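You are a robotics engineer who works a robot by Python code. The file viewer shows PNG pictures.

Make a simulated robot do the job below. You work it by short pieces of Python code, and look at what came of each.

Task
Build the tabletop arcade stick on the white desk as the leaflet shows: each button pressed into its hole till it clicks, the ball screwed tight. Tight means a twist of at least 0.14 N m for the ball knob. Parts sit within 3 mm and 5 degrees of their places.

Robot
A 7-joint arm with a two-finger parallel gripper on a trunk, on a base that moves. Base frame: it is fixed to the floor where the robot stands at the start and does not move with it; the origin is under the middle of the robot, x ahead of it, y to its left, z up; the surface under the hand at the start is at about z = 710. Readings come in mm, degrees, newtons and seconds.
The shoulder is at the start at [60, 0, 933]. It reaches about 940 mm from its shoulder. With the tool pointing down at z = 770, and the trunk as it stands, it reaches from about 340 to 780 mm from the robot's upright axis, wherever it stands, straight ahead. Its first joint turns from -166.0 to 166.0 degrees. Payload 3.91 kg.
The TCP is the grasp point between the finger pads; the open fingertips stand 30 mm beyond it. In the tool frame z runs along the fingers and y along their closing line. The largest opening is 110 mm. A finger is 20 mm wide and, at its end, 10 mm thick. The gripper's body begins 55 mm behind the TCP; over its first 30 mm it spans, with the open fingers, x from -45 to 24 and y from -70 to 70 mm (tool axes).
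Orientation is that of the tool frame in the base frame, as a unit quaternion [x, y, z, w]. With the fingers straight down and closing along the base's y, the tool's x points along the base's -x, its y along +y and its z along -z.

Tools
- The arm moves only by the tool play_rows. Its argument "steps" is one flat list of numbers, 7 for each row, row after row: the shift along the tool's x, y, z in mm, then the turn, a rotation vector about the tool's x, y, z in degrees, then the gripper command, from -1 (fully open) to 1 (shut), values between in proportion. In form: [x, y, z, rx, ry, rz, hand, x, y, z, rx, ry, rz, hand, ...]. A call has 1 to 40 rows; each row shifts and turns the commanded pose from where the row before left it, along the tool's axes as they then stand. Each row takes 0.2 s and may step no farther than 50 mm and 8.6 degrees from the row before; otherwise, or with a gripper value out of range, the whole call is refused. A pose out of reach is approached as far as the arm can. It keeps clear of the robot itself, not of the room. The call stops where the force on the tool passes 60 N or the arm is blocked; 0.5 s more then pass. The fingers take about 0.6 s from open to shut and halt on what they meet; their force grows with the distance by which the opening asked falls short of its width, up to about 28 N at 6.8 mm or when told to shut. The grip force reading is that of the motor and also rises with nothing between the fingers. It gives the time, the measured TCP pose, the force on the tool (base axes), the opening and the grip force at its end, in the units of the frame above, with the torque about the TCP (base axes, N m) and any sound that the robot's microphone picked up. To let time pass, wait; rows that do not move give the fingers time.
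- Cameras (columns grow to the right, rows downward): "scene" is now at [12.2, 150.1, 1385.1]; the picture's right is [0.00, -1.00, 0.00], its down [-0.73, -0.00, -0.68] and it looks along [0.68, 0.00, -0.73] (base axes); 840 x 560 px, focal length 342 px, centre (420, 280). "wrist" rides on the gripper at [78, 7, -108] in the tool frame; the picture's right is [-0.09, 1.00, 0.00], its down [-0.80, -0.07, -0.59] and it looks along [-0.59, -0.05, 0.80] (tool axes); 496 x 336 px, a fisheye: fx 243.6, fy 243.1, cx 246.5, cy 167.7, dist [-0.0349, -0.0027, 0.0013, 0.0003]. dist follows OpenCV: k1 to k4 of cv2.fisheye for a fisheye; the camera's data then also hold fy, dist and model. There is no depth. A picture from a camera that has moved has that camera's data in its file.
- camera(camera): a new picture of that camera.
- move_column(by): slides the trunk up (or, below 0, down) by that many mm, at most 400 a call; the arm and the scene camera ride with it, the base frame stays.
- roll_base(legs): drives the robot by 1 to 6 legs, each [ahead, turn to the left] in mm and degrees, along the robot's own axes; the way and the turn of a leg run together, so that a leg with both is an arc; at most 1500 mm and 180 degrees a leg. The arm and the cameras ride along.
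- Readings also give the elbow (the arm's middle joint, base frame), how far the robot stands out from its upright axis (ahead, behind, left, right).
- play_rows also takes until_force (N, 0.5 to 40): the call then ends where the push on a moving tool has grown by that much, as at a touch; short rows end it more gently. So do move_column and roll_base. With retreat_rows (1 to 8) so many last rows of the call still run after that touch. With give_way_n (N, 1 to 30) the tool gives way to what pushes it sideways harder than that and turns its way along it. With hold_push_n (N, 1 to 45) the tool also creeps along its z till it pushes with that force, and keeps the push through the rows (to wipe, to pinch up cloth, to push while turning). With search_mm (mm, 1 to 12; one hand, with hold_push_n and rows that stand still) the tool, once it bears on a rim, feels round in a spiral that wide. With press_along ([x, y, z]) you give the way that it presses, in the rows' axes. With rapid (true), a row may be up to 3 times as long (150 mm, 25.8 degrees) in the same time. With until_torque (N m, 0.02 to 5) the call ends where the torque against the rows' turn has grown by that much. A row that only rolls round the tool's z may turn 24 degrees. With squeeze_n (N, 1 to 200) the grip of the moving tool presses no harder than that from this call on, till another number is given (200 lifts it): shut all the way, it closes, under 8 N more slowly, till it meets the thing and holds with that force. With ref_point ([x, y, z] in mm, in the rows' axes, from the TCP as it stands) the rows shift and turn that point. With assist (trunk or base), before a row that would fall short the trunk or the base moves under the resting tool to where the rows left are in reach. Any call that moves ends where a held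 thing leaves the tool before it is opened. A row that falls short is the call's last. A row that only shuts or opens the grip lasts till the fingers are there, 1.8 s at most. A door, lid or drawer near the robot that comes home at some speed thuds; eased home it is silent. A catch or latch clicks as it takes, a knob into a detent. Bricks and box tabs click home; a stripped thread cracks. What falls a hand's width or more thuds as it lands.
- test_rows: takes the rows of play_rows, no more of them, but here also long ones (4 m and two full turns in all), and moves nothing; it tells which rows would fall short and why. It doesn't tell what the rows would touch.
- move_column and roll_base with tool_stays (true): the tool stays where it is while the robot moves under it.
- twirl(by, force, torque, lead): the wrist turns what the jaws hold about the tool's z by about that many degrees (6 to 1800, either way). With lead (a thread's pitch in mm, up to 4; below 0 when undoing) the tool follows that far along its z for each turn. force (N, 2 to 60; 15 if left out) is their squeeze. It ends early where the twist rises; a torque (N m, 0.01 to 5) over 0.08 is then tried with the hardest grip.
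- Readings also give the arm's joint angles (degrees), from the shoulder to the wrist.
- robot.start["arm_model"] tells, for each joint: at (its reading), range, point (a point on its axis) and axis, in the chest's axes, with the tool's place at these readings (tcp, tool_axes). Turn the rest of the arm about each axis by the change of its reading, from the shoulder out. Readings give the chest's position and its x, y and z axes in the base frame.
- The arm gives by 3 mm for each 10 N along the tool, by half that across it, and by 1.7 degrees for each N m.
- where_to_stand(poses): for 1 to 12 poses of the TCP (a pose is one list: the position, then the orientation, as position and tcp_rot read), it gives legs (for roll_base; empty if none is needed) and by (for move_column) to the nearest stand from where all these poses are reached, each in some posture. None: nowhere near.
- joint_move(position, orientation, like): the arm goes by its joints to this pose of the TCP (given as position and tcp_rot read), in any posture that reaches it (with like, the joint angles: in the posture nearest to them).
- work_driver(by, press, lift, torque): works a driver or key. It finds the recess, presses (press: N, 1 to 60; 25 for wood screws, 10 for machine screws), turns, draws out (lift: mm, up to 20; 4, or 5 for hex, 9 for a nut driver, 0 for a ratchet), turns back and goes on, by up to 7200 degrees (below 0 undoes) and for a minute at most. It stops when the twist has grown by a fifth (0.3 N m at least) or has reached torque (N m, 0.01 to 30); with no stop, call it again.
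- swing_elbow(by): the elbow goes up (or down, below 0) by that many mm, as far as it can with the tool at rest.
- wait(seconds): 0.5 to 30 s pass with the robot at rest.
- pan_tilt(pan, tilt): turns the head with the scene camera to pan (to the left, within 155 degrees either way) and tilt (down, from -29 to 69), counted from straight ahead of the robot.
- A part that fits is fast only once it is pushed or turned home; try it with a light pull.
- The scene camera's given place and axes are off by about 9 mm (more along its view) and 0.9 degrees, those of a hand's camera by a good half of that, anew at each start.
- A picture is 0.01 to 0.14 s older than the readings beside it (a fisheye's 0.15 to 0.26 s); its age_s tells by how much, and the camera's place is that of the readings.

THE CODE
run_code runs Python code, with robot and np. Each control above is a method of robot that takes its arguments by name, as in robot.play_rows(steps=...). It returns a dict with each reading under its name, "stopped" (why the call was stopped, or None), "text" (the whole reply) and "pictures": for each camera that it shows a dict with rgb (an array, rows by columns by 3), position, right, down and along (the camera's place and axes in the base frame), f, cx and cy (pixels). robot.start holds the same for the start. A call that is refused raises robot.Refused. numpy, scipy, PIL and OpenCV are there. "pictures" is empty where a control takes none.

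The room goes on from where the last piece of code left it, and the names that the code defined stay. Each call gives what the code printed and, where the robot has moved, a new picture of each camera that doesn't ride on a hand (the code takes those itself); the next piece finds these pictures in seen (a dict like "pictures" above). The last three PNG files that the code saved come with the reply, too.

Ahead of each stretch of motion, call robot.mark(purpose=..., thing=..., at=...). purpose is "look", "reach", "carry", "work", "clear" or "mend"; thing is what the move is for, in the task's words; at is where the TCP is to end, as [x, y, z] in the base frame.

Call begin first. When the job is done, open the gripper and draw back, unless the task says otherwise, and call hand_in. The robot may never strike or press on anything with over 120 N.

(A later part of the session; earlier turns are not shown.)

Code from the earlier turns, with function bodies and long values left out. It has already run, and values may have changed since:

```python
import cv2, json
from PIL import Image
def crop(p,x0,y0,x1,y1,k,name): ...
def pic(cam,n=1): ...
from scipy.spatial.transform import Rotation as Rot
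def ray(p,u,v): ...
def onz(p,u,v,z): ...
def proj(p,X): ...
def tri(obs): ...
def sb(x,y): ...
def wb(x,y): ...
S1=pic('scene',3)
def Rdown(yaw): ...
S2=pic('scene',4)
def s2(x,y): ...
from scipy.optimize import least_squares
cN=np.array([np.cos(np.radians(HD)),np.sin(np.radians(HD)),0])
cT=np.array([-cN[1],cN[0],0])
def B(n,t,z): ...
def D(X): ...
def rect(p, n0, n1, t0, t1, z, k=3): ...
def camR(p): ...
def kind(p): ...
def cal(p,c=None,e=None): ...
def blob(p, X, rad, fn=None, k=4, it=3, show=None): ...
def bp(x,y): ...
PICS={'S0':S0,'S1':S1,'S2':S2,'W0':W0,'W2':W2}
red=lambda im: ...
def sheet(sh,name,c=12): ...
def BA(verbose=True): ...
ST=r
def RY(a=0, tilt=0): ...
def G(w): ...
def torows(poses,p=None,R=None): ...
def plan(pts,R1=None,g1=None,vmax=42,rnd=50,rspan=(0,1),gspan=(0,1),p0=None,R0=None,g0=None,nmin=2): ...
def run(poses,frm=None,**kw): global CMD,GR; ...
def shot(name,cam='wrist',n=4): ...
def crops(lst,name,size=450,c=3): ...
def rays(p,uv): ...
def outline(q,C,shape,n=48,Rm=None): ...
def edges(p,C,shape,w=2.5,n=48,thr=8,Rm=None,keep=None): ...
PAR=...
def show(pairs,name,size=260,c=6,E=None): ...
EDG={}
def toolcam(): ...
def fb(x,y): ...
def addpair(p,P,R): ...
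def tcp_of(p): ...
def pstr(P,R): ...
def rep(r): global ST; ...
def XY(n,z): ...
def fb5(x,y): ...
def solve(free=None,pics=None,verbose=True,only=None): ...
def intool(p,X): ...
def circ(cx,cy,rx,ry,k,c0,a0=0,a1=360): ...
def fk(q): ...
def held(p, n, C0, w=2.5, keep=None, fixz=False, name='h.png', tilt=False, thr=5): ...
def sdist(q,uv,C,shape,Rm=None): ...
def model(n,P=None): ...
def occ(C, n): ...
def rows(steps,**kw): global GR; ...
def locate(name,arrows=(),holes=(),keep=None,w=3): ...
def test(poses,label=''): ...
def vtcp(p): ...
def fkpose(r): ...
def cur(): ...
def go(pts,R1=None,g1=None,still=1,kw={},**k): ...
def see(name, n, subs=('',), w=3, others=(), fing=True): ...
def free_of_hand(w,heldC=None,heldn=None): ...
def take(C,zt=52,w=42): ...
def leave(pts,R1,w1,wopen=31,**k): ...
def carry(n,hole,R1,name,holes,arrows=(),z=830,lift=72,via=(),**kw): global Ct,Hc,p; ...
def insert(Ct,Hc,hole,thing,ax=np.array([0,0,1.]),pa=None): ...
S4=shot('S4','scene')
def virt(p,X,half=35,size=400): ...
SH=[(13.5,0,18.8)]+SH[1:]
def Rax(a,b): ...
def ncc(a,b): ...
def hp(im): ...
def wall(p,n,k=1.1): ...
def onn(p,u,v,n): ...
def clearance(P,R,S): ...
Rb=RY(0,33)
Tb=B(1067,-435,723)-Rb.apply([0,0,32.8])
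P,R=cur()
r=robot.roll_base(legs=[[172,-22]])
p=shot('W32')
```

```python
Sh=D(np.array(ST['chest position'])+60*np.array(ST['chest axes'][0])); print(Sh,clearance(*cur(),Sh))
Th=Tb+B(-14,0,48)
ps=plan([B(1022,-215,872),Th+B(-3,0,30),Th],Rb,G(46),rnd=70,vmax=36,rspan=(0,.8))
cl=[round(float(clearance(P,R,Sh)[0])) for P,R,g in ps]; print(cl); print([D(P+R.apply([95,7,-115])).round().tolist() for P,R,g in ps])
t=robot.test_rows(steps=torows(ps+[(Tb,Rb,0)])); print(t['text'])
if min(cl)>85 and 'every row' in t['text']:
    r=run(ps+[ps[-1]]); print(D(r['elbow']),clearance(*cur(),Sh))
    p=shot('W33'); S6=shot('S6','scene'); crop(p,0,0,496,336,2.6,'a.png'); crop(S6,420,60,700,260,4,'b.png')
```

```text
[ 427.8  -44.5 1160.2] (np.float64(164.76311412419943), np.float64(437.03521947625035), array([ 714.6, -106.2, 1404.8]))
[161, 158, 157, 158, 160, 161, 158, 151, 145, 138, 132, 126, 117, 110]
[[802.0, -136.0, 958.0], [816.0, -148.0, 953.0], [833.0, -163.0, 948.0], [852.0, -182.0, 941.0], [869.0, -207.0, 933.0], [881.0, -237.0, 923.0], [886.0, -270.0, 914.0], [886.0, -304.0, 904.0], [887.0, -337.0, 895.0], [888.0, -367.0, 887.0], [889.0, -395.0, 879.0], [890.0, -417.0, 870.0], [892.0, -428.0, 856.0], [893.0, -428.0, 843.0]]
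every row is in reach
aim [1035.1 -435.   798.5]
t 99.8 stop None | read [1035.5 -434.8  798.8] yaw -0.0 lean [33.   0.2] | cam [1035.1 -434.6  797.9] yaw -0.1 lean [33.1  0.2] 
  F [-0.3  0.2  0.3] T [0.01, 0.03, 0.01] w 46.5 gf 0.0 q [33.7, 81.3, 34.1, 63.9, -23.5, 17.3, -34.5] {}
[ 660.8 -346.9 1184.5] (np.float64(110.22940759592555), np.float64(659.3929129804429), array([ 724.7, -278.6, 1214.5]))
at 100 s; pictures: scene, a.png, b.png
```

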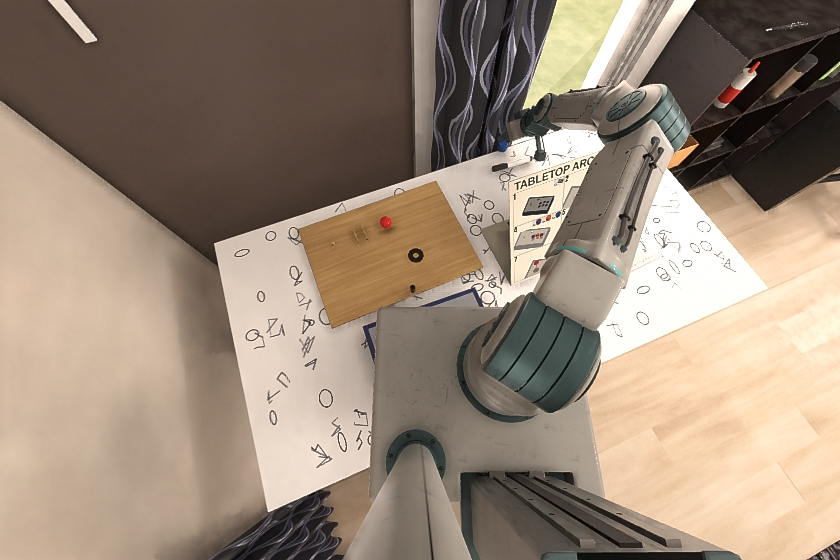

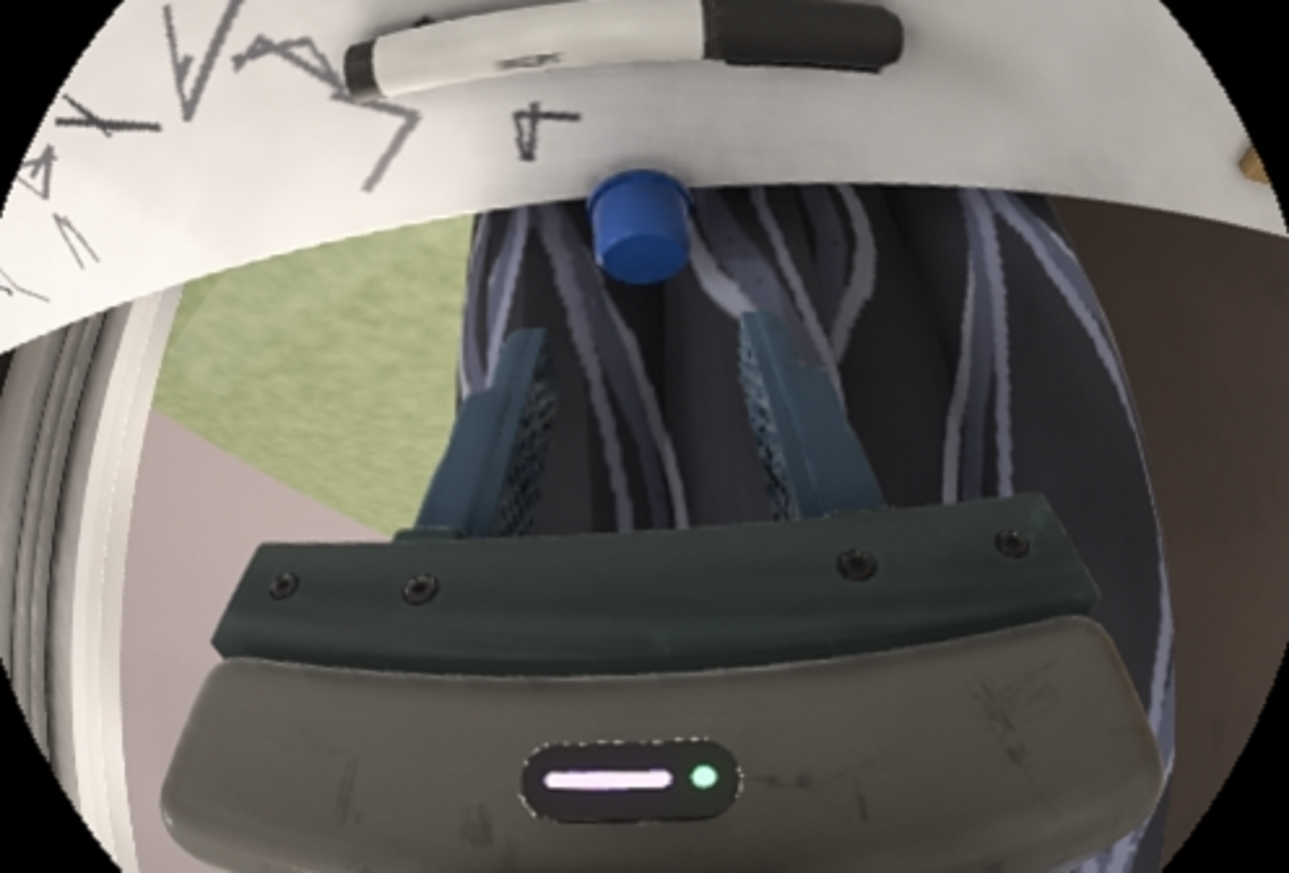

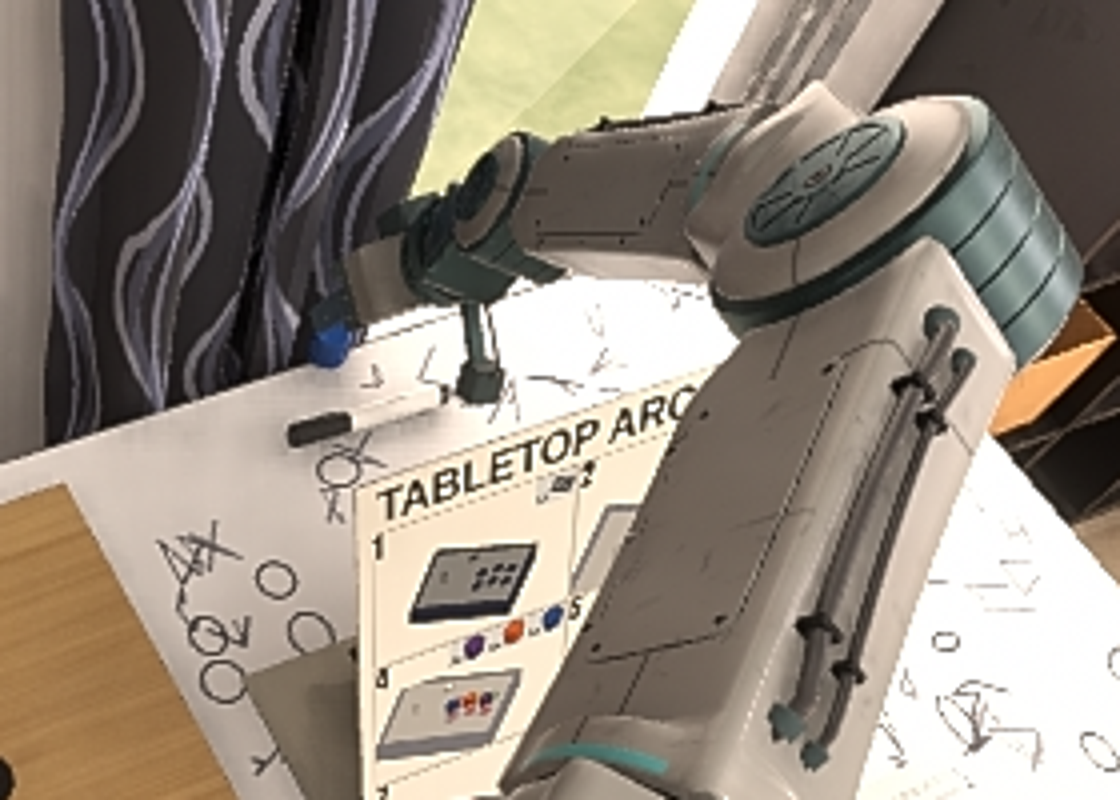

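```python
r=robot.swing_elbow(by=35); rep(r); print(D(r['elbow']))
def realclear():
    P,R=cur(); Wc=D(P-R.apply([0,0,205])); E=D(ST['elbow']); pts=Wc+np.linspace(0,1,60)[:,None]*(E-Wc)
    edge=np.stack([np.full(60,780.),np.clip(pts[:,1],-672,-239),np.minimum(pts[:,2],972)],1)
    return np.linalg.norm(pts-edge,axis=1).min()
print(realclear())
p=shot('W34')
R180=Rax(0,0); xb=B(1064.5,-435.5,733.6); use=['W3','W29','W30g','W32','W33','W34']
for it in range(4):
    EE={a:edges(PICS[a],xb,SH,w=2 if it==0 else 1.3,n=40,thr=4,Rm=R180) for a in use}
    s=least_squares(lambda x:np.concatenate([sdist(cal(PICS[a]),EE[a],x,SH,R180)/.4 for a in use]),xb,loss='cauchy'); xb=s.x
print(D(xb))
def fitone(p,x0,Rm,SHP,keep=None,zs=.3,name='b.png',w=2):
    x=x0.copy()
    for it in range(4):
        E=edges(p,x,SHP,w=w if it==0 else 1.3,n=60,thr=4,Rm=Rm,keep=keep)
        x=least_squares(lambda y:np.r_[sdist(cal(p),E,y,SHP,Rm)/.4,(y[2]-x0[2])/zs],x,loss='soft_l1').x
    P,_=outline(cal(p),x,SHP,96,Rm); c0=np.round(P.mean(0)); h=int(np.abs(P-c0).max()*1.4+4); size=500; k=size/(2*h)
    im=cv2.resize(cv2.getRectSubPix(p['rgb'],(2*h,2*h),(c0[0]+.5,c0[1]+.5)),(size,size),interpolation=cv2.INTER_CUBIC); T=lambda X:(X-c0-.5+h)*k-.5
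    for u in T(P): cv2.circle(im,(int(round(u[0])),int(round(u[1]))),0,(0,255,255),-1)
    for u in T(E): cv2.circle(im,(int(round(u[0])),int(round(u[1]))),1,(255,0,255),-1)
    Image.fromarray(im).save(name); return x
x1=fitone(p,xb,R180,SH,zs=.1); print(D(x1),intool(p,x1),D(vtcp(p)[0]),D(cur()[0]))
```

```text
t 101.2 stop None | read [1034.9 -435.1  799.2] yaw -0.2 lean [33.   0.1] | cam [1034.6 -434.9  798.4] yaw -0.2 lean [33.1  0.1] 
  F [ 0.2 -0.5 -0.4] T [0.04, 0.0, 0.01] w 46.5 gf 0.1 q [25.9, 77.4, 18.1, 64.1, 21.1, 17.0, -66.2] {}
[ 690.9 -318.7 1207.8]
100.82547202154164
[1065.9 -435.1  734.5]
[1066.  -434.9  734.6] [ 8.6 -0.1 70.6] [1034.6 -434.9  798.4] [1034.5 -435.4  798.2]
at 101 s; pictures: scene, b.png
```

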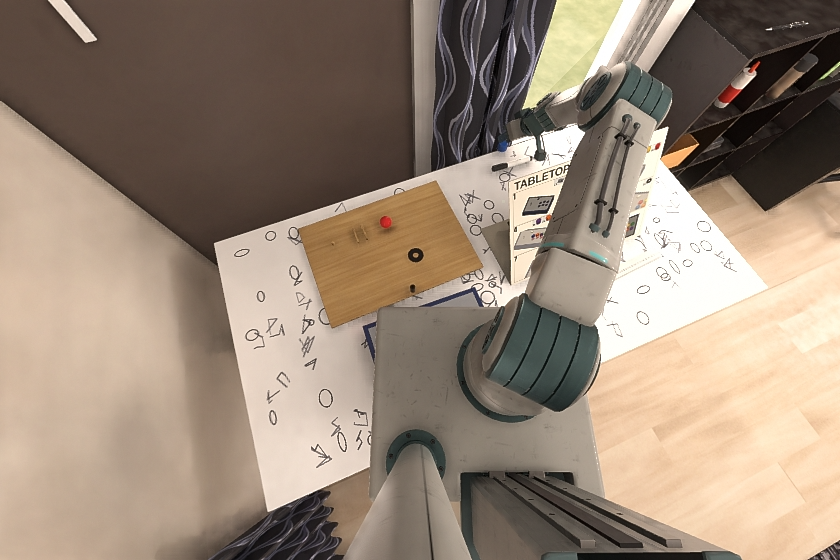

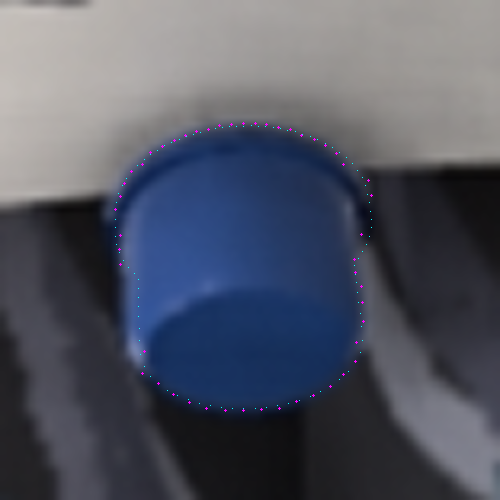

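```python
P,R=vtcp(p); Rb=RY(0,29); Tb=x1+B(1.5,0,-11.5)-Rb.apply([0,0,32.8])
ps=plan([Tb+B(-3,0,20),Tb],Rb,G(42),p0=P,R0=R,vmax=13,rnd=20)
r=run(ps+[ps[-1]],frm=(P,R)); print(realclear(),D(r['elbow']))
p=shot('W35'); x2=fitone(p,x1,R180,SH,zs=.1,keep=free_of_hand(42)); print(D(x2),intool(p,x2)); crop(p,120,40,380,200,4,'c.png')
```

```text
aim [1051.6 -434.9  751.8]
t 103.0 stop None | read [1051.  -435.3  753.7] yaw 0.2 lean [29.3 -0.3] | cam [1052.6 -434.2  753.2] yaw 0.2 lean [29.2 -0.3] 
  F [-0.1 -0.4  0. ] T [0.01, -0.01, -0.01] w 43.3 gf 0.2 q [19.1, 85.9, 10.1, 50.3, 23.0, 23.2, -62.0] {}
90.46780178741068 [ 722.4 -289.1 1154. ]
[1068.4 -435.1  734.6] [-4.8 -0.7 23.9]
at 103 s; pictures: scene, b.png, c.png
```

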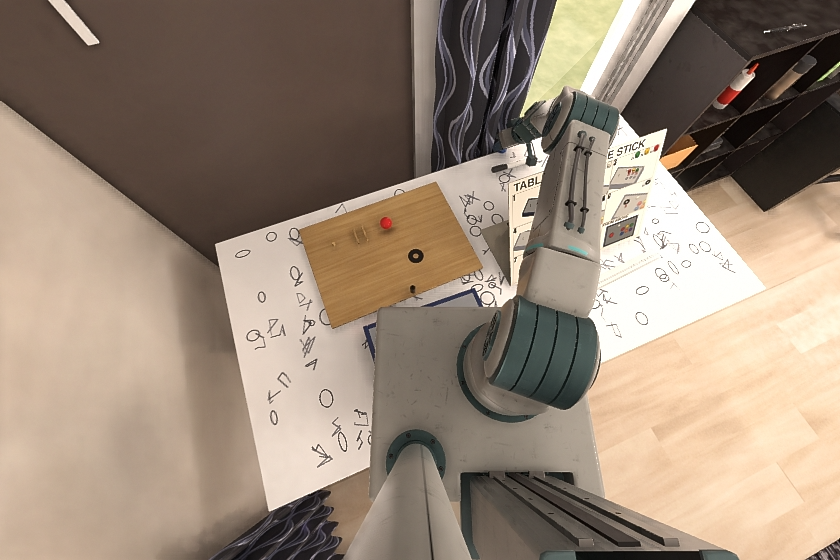

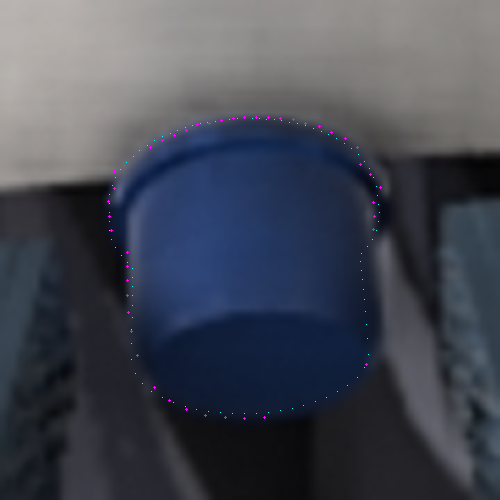

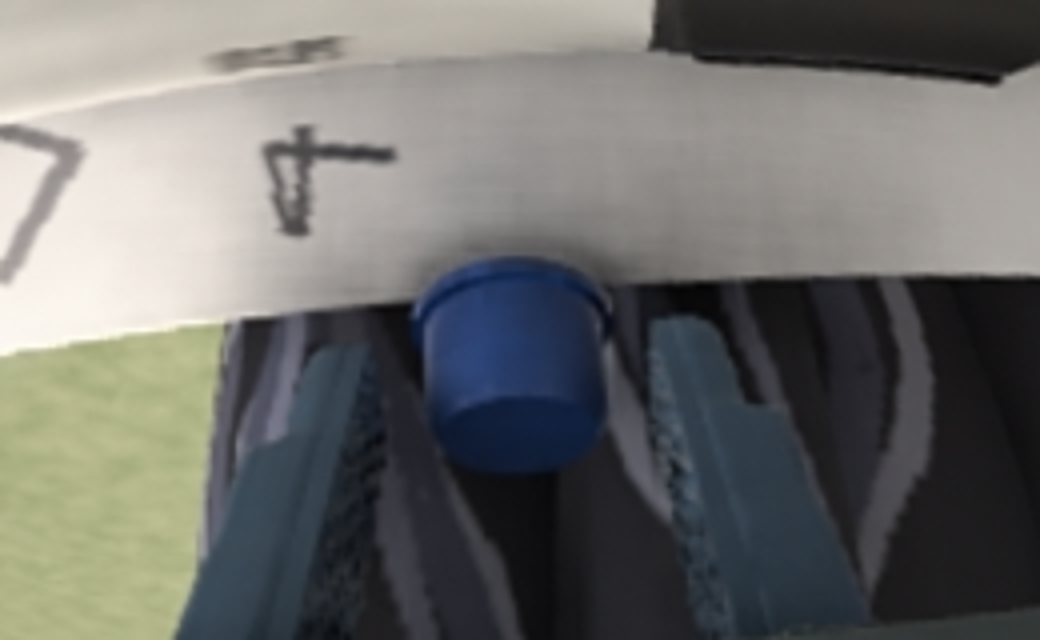

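```python
r=rows([[0.6,0,1.2,0,0,0,G(37)],[0,0,0,0,0,0,1]])
p=shot('W36'); crop(p,120,40,380,200,4,'c.png')
R36=cur()[1]; x2=fitone(p,x2,R180,[(14.2,2,18.8),(12.5,0,2)]+SH[1:],zs=.1,keep=free_of_hand(p['w'])); print(D(x2),intool(p,x2))
Rl=RY(0,-57); Tl=B(865,-115,734)-Rl.apply([0,0,32.8])
Rg=RY(0,45); Tg=B(858,-115,732)-Rg.apply([0,0,32.8])
test([(Th+B(-3,0,30),Rb),(B(1015,-200,865),RY(0,20)),(B(930,-115,840),RY(0,-20)),(Tl+[0,0,30],Rl),(Tl,Rl),(B(860,-115,770),RY(0)),(Tg,Rg)])
```

```text
t 103.7 stop None | read [1051.  -435.7  753.4] yaw 0.0 lean [28.9 -0.3] | cam [1052.3 -436.2  751.9] yaw 0.1 lean [29.1 -0.2] 
  F [ 0.5 -0.4  1.4] T [-0.02, -0.06, -0.02] w 27.7 gf 28.2 q [19.0, 86.1, 9.8, 49.8, 23.0, 23.8, -61.6] {}
[1066.2 -436.   736.2] [-4.6  0.2 20.5]
 -> every row is in reach
at 104 s; pictures: scene, c.png, b.png
```

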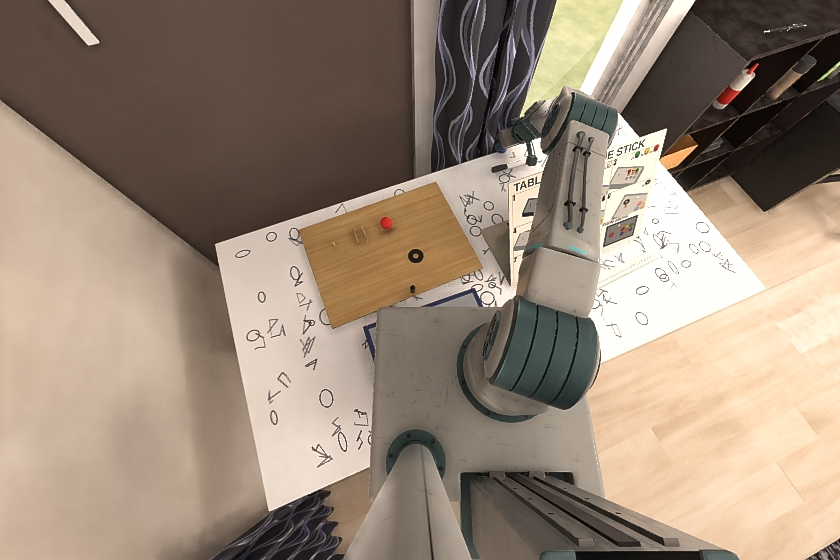

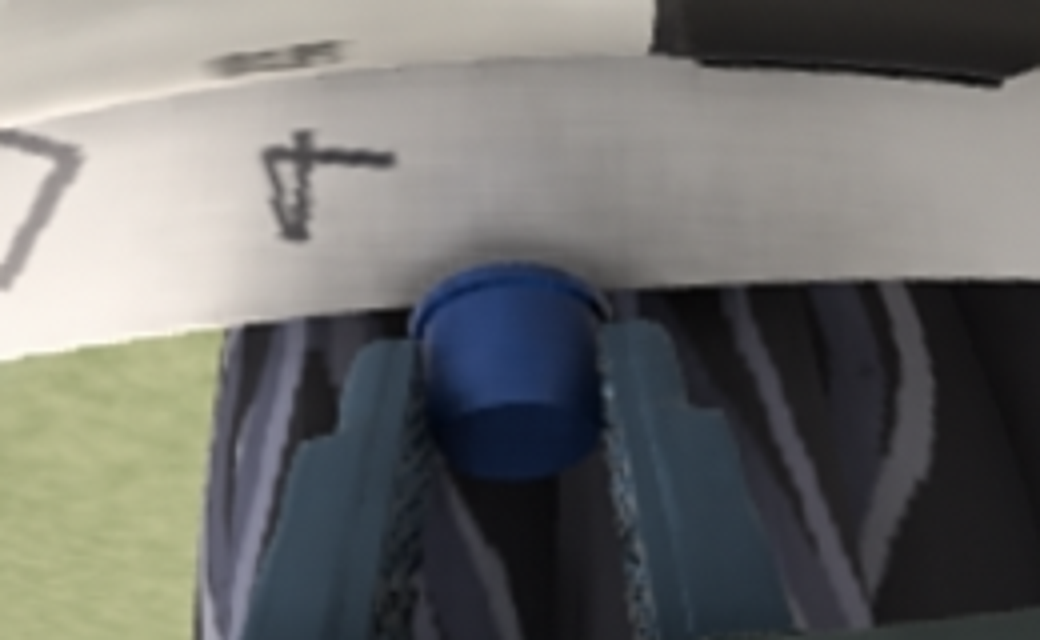

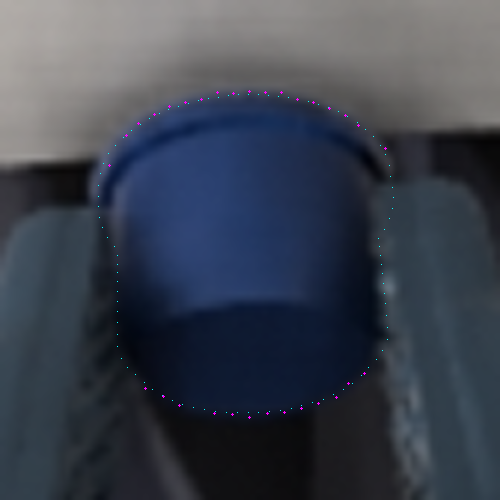

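```python
Fl=np.array([5.3,0,39.4]); Rl=RY(0,-59); Tl=B(860,-108,PAR['zmat'][0]+16.3)-Rl.apply(Fl)
robot.mark(purpose='carry',thing='blue button (lay it on its side to turn it over)',at=list(Tl))
P,R=cur()
pts=[P+B(-12,0,70),B(1020,-190,850),B(925,-108,835),Tl+[0,0,45],Tl+[0,0,9]]
ps=plan(pts,Rl,1,rnd=60,vmax=38,rspan=(.42,.95))
for P_,R_,g in ps: print(D(P_),D(P_-R_.apply([0,0,205])),D(P_+R_.apply([95,7,-115])),round(clearance(P_,R_,Sh)[0]))
```

```text
[1050.1 -435.8  760.1] [ 950.7 -434.9  939.4] [ 911.3 -428.5  814.6] 100
[1048.3 -435.8  770.8] [ 948.9 -434.9  950.1] [ 909.4 -428.5  825.3] 107
[1046.  -435.8  784. ] [ 946.6 -434.9  963.2] [ 907.2 -428.5  838.4] 115
[1043.3 -433.7  799. ] [ 943.9 -432.8  978.3] [ 904.5 -426.3  853.5] 124
[1040.3 -423.7  812.8] [ 940.9 -422.8  992.1] [ 901.5 -416.3  867.3] 133
[1037.8 -406.9  822.1] [ 938.4 -406.1 1001.4] [ 898.9 -399.6  876.6] 140
[1035.7 -386.8  827.3] [ 936.3 -386.  1006.6] [ 896.8 -379.5  881.8] 144
[1033.9 -364.8  830.1] [ 934.5 -364.  1009.4] [ 895.  -357.5  884.6] 146
[1032.  -341.7  832.7] [ 932.6 -340.8 1012. ] [ 893.2 -334.3  887.2] 148
[1030.1 -317.6  835.5] [ 930.7 -316.8 1014.8] [ 891.3 -310.3  890. ] 149
[1028.2 -292.9  838.3] [ 929.6 -292.1 1018. ] [ 889.6 -285.6  893.4] 151
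[1026.2 -267.8  841.2] [ 940.2 -267.  1027.3] [ 891.7 -260.4  905.7] 164
[1024.  -242.5  844. ] [ 955.  -241.6 1037. ] [ 895.8 -235.1  920.3] 180
[1018.8 -217.5  845.9] [ 970.8 -216.7 1045.2] [ 899.5 -210.1  935.5] 198
[1009.3 -194.   846.5] [ 985.4 -193.3 1050.1] [ 901.6 -186.6  949.6] 216
[ 995.8 -173.1  845.7] [ 998.5 -172.4 1050.6] [ 902.4 -165.7  961.9] 230
[ 979.5 -155.3  843.6] [1010.  -154.7 1046.3] [ 902.7 -148.   971.4] 240
[ 962.  -140.1  840.7] [1020.3 -139.6 1037.2] [ 903.6 -132.8  977.9] 247
[ 945.  -126.5  836.3] [1029.8 -126.1 1023. ] [ 906.1 -119.2  980.3] 250
[ 928.7 -115.2  829.6] [1037.7 -114.9 1003.2] [ 909.4 -108.   977.5] 248
[ 914.3 -108.5  818.8] [1044.4 -108.3  977.3] [ 913.9 -101.4  968. ] 241
[ 904.6 -108.   804.3] [1052.  -107.9  946.8] [ 921.2 -100.9  952.5] 229
[ 898.6 -108.   790. ] [1059.6 -107.9  916.9] [ 930.1 -100.9  935.8] 215
[ 896.5 -108.   776.8] [1067.4 -108.   890.2] [ 939.8 -101.   919.6] 200
[ 896.5 -108.   766. ] [1072.2 -108.   871.6] [ 946.1 -101.   906.6] 188
[ 896.5 -108.   757.8] [1072.2 -108.   863.4] [ 946.1 -101.   898.5] 183
at 104 s; pictures: none, as the robot has not moved
```

```python
Rl=RY(0,-56); Tl=B(862,-108,PAR['zmat'][0]+16.3)-Rl.apply(Fl)
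pts=[P+B(-12,0,70),B(1020,-190,850),B(925,-108,835),Tl+[0,0,45],Tl+[0,0,9]]
ps=plan(pts,Rl,1,rnd=60,vmax=38,rspan=(.42,.95))
t=robot.test_rows(steps=torows(ps+[(Tl,Rl,1)])); print(t['text'])
if 'every row' in t['text']:
    r=run(ps+[ps[-1]])
    p=shot('W37'); crop(p,0,0,496,336,2.6,'a.png')
    if not r['stopped'] and r['width']>26:
        dn=list(cur()[1].inv().apply([0,0,-2.4]))
        r=rows([dn+[0,0,0,1]]*6,until_force=3)
        p=shot('W38'); crop(p,0,0,496,336,2.6,'a.png'); S7=shot('S7','scene'); crop(S7,340,130,540,300,5,'b.png')
```

```text
every row is in reach
aim [ 897.6 -108.   759.7]
t 109.2 stop None | read [ 895.6 -108.6  760. ] yaw 0.5 lean [-56.2  -0. ] | cam [ 896.8 -107.6  760.9] yaw 0.4 lean [-56.1  -0.1] 
  F [-0.5  0.4  0.8] T [-0.03, -0.02, -0.03] w 27.7 gf 28.3 q [-23.7, 93.2, -18.6, 45.4, 12.6, 99.2, -12.4] {}
t 110.8 stop stopped in row 5: the force on the tool changed by as much as was asked; the commanded pose now lies on the row's line, as far along as the tool got | read [ 896.5 -107.6  752.5] yaw 0.6 lean [-56.3  -0. ] | cam [ 898.1 -107.8  752.3] yaw 0.5 lean [-56.2  -0.2] 
  F [-0.8 -0.4  0.4] T [-0.04, 0.01, -0.02] w 27.7 gf 28.2 q [-23.3, 94.7, -18.4, 43.4, 12.6, 99.7, -12.0] {'stopped in row 5': "the force on the tool changed by as much as was asked; the commanded pose now lies on the row's line, as far along as the tool got"}
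at 111 s; pictures: scene, a.png, b.png
```

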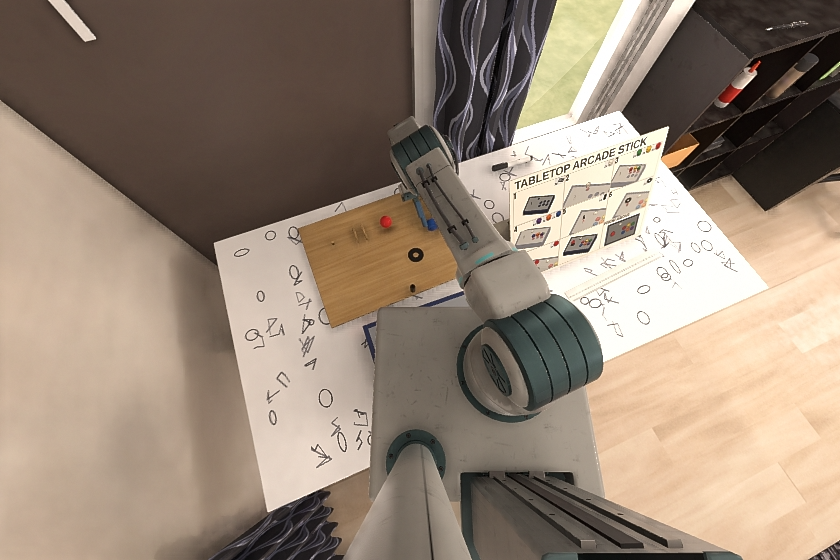

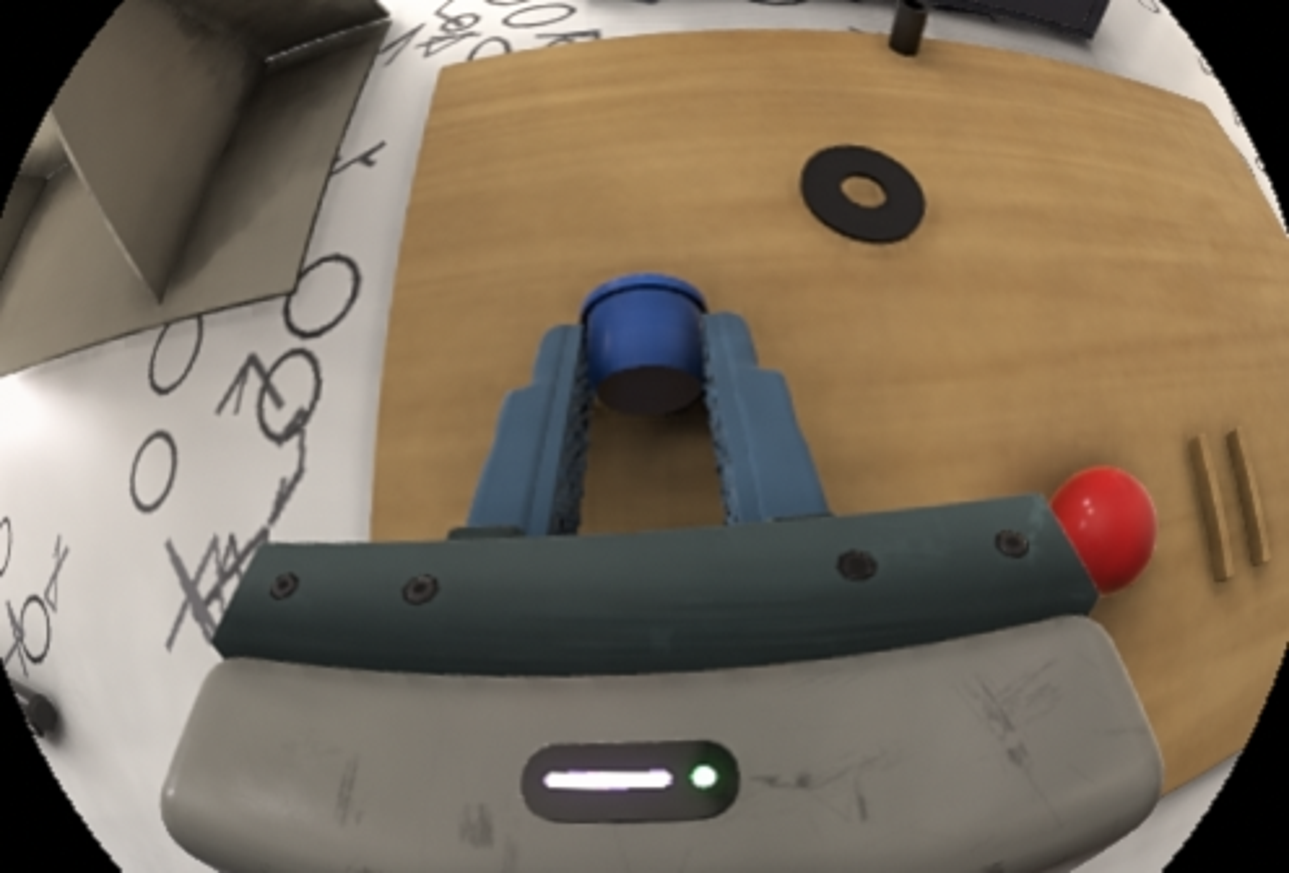

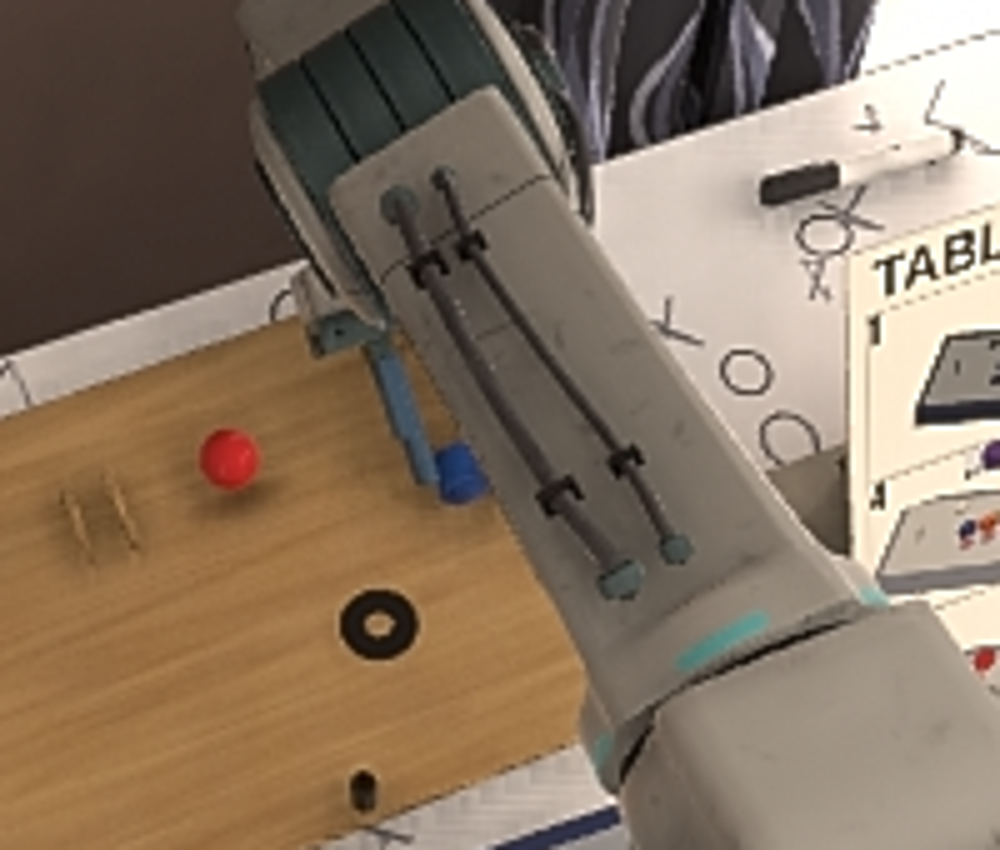

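```python
robot.mark(purpose='reach',thing='blue button (from the cap end)',at=list(B(845,-108,752)))
r=rows([[0,0,0,0,0,0,G(34)],[0,0,0,0,0,0,G(36)],[0,0,-1,0,0,0,G(52)]])
p=shot('W39'); crop(p,120,40,380,200,4,'c.png')
```

```text
t 112.1 stop None | read [ 898.3 -107.6  752.5] yaw 0.5 lean [-56.3  -0.3] | cam [ 898.4 -107.9  752.9] yaw 0.6 lean [-56.2  -0.2] 
  F [-0.5 -0.6  0.2] T [0.02, -0.03, 0.01] w 51.7 gf 0.1 q [-23.3, 94.7, -18.4, 43.3, 12.6, 99.8, -12.0] {}
at 112 s; pictures: scene, c.png
```

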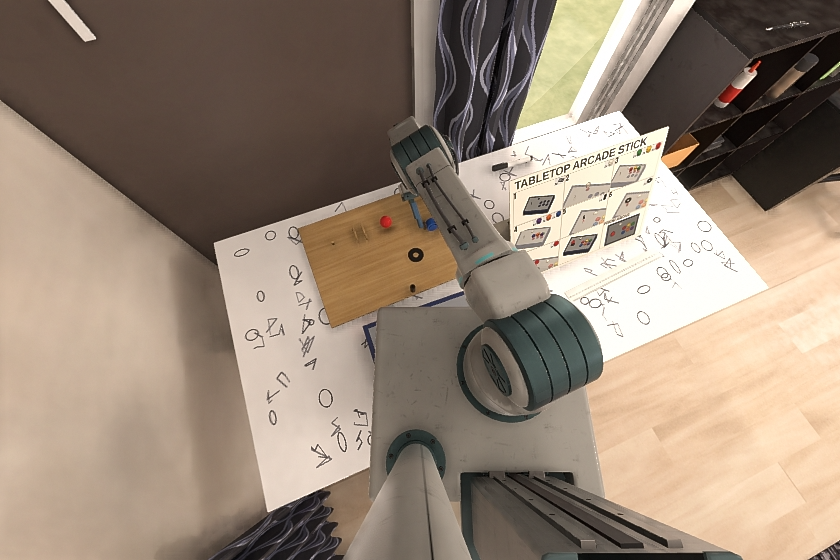

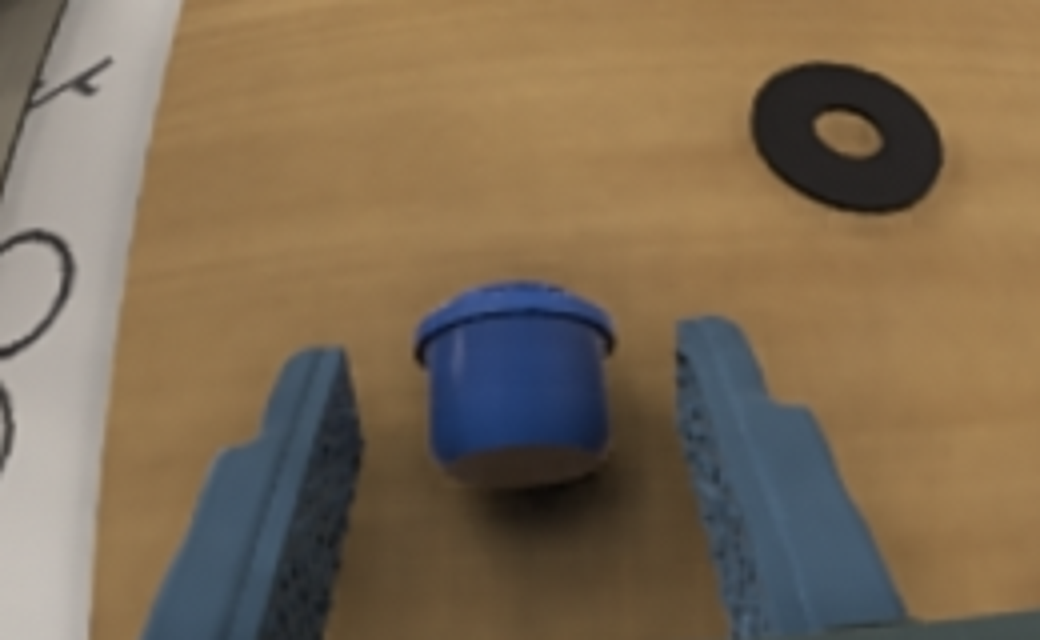

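```python
SHB=[(14.2,2,18.8),(12.8,0,2)]+SH[1:]
for it in range(3):
    for m in('washer','ball'): EDG['W39',m]=edges(p,*model(m),w=3 if it==0 else 1.3,thr=5,keep=free_of_hand(p['w']))
    solve(free=['eW39'],verbose=it==2)
def lying(y):  # n,t of the flange's middle, yaw, elevation -> body end, axes
    c=-np.cos(np.radians(y[3]))*(np.cos(np.radians(y[2]))*cN+np.sin(np.radians(y[2]))*cT)+np.array([0,0,np.sin(np.radians(y[3]))])
    a=np.cross([0,0,1],c); a/=np.linalg.norm(a); F=B(y[0],y[1],PAR['zmat'][0]+16.4)
    return F-20.5*c,np.array([a,np.cross(c,a),c]).T
def fitlying(p,y0,name='b.png'):
    y=np.array(y0,float)
    for it in range(4):
        C_,Rm=lying(y); E=edges(p,C_,SHB,w=3 if it==0 else 1.3,n=72,thr=5,Rm=Rm,keep=free_of_hand(p['w']))
        y=least_squares(lambda y:np.r_[sdist(cal(p),E,lying(y)[0],SHB,lying(y)[1])/.4,(y[3]-7)/1.],y,loss='soft_l1').x
    fitone(p,*lying(y),SHB,keep=free_of_hand(p['w']),name=name,w=1.3); return y
y=fitlying(p,[864,-108,0,7]); print(y)
Fw=B(y[0],y[1],PAR['zmat'][0]+16.4)
P,R=vtcp(p); tip0=P+R.apply([0,0,32.8]); R2=RY(y[2],46); tip1=Fw+R2.apply([0,0,3])+[0,0,6]
N=17; ps=[]; rv=(R.inv()*R2).as_rotvec()
for i in range(1,N+1):
    u=i/N; e=.55*u+.45*(3*u*u-2*u**3); Ri=R*Rot.from_rotvec(rv*e)
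    ps.append((tip0+(tip1-tip0)*e+[0,0,8*np.sin(np.pi*e)]-Ri.apply([0,0,32.8]),Ri,G(52)))
print(D(ps[-1][0]+R2.apply([78,7,-108])))
t=robot.test_rows(steps=torows(ps,P,R)); print(t['text'])
if 'every row' in t['text']:
    r=run(ps+[ps[-1]],frm=(P,R)); print(D(r['elbow']))
    p=shot('W40'); crop(p,0,0,496,336,2.6,'a.png')
    for it in range(3):
        for m in('washer','ball'): EDG['W40',m]=edges(p,*model(m),w=3 if it==0 else 1.3,thr=5,keep=free_of_hand(p['w']))
        solve(free=['eW40'],verbose=it==2)
    y2=fitlying(p,y); print(y2,intool(p,B(y2[0],y2[1],PAR['zmat'][0]+16.4)))
```

```text
eW39 [0.66 2.05 1.63 0.12 0.   0.28] [0.34 0.32 0.24 0.07 0.09 0.08]
[ 866.6 -106.9   -0.7    4.5]
[713.4 -98.1 778.8]
every row is in reach
aim [ 845.2 -106.7  759.8]
t 115.9 stop None | read [ 842.8 -107.6  762. ] yaw -0.3 lean [46.1 -0.3] | cam [ 845.2 -107.9  762.7] yaw -0.5 lean [46.1 -0.4] 
  F [ 0.8 -0.8 -0.2] T [-0.01, 0.0, 0.0] w 51.7 gf 0.1 q [14.5, 75.2, 19.6, 130.7, -7.9, -63.9, -31.5] {}
[ 738.1 -257.1 1218.4]
eW40 [ 2.5  -2.6   1.49  0.26  0.02 -0.11] [0.32 0.35 0.32 0.08 0.07 0.09]
[ 867.2 -105.4    4.7    6.4] [ 4.4  0.1 33.2]
at 116 s; pictures: scene, a.png, b.png
```

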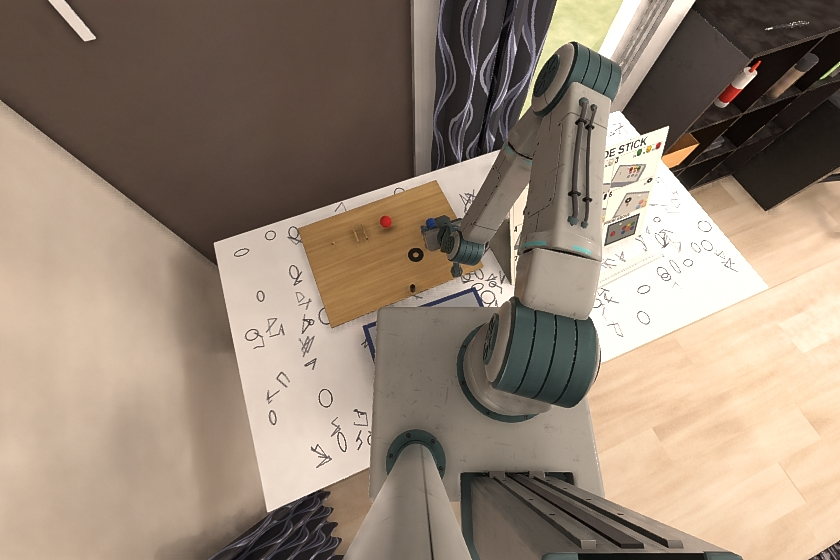

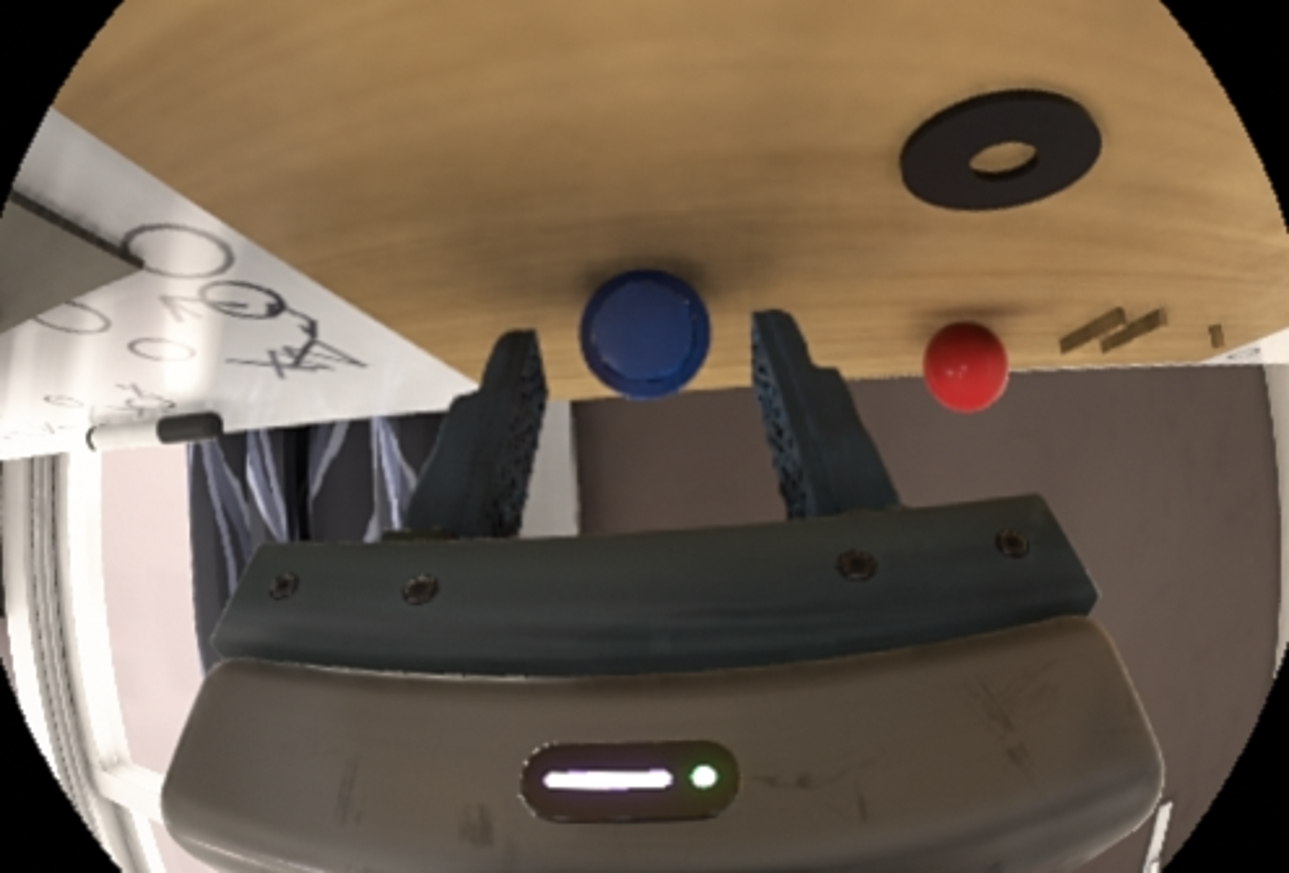

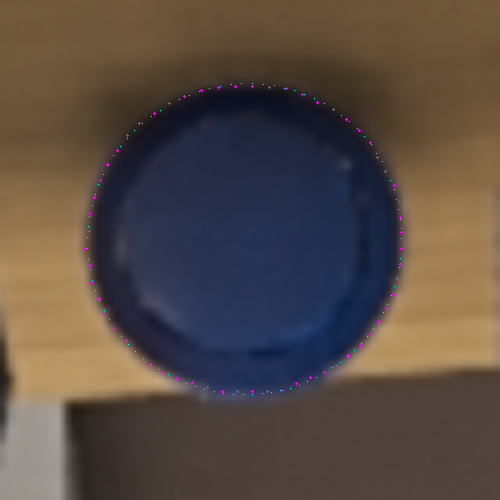

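```python
Fc=intool(p,B(y2[0],y2[1],PAR['zmat'][0]+16.4)); d=Fc-[-1,0,28.5]
r=rows([[d[0],d[1],d[2],0,0,0,G(42)],[0,0,0,0,0,0,G(42)],[0,0,0,0,0,0,1]])
p=shot('W41'); crop(p,170,70,330,180,5,'c.png')
if 30.5<r['width']<33.5:
    Rd=RY(-30,-37.5); bax=Rd.inv().apply([0,0,-1]); Hb=np.array([-1,0,28.5])+20.5*bax
    robot.mark(purpose='carry',thing='blue button',at=list(XY('BL',PAR['zpan'][0]-10)-Rd.apply(Hb)))
    P,R=cur()
    r=go([P+B(6,0,50),B(885,-115,860)],RY(-10,-37.5),1,rnd=40,rspan=(.1,1),still=0)
    print(D(r['elbow']))
    r=robot.roll_base(legs=[[-172,22],[-16,0]]); rep(r); print(r['robot x, y, heading'],D(r['chest position']))
    p=shot('W42'); crop(p,0,0,496,336,2.6,'a.png')
```

```text
t 117.3 stop None | read [ 844.  -108.5  754.9] yaw -0.4 lean [46.1 -0.4] | cam [ 843.5 -107.8  753.7] yaw -0.6 lean [46.2 -0.4] 
  F [-0.3 -0.1 -0.4] T [-0.01, 0.0, -0.03] w 31.7 gf 27.6 q [14.4, 76.4, 19.2, 129.9, -8.3, -64.3, -31.4] {'mean force': [-0.33, 0.17, 0.22]}
aim [ 885. -115.  860.]
t 120.7 stop None | read [ 884.2 -115.5  861.4] yaw -10.5 lean [-36.9   5.9] | cam [ 885.1 -115.7  861.6] yaw -10.6 lean [-36.8   5.9] 
  F [-0.   0.3 -0.6] T [0.0, -0.03, 0.01] w 31.7 gf 28.3 q [-26.5, 66.1, -21.4, 81.7, 19.3, 74.4, -12.8] {}
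  fk [ 884.2 -115.3  860.2] est [ 884.5 -115.5  861.1]
[ 788.6  -28.9 1278.6]
t 122.9 stop None | read [696.9 116.7 859.9] yaw 11.9 lean [-36.4  -7.4] | cam [698.  117.3 861.2] yaw 11.8 lean [-36.5  -7.5] 
  F [-0.7  0.  -0.2] T [0.01, -0.01, 0.02] w 31.7 gf 28.2 q [-26.5, 66.2, -21.3, 81.6, 19.1, 74.4, -13.1] {}
[174.2, 65.6, 18.3] [ 186.2    9.7 1156.6]
at 123 s; pictures: scene, c.png, a.png
```

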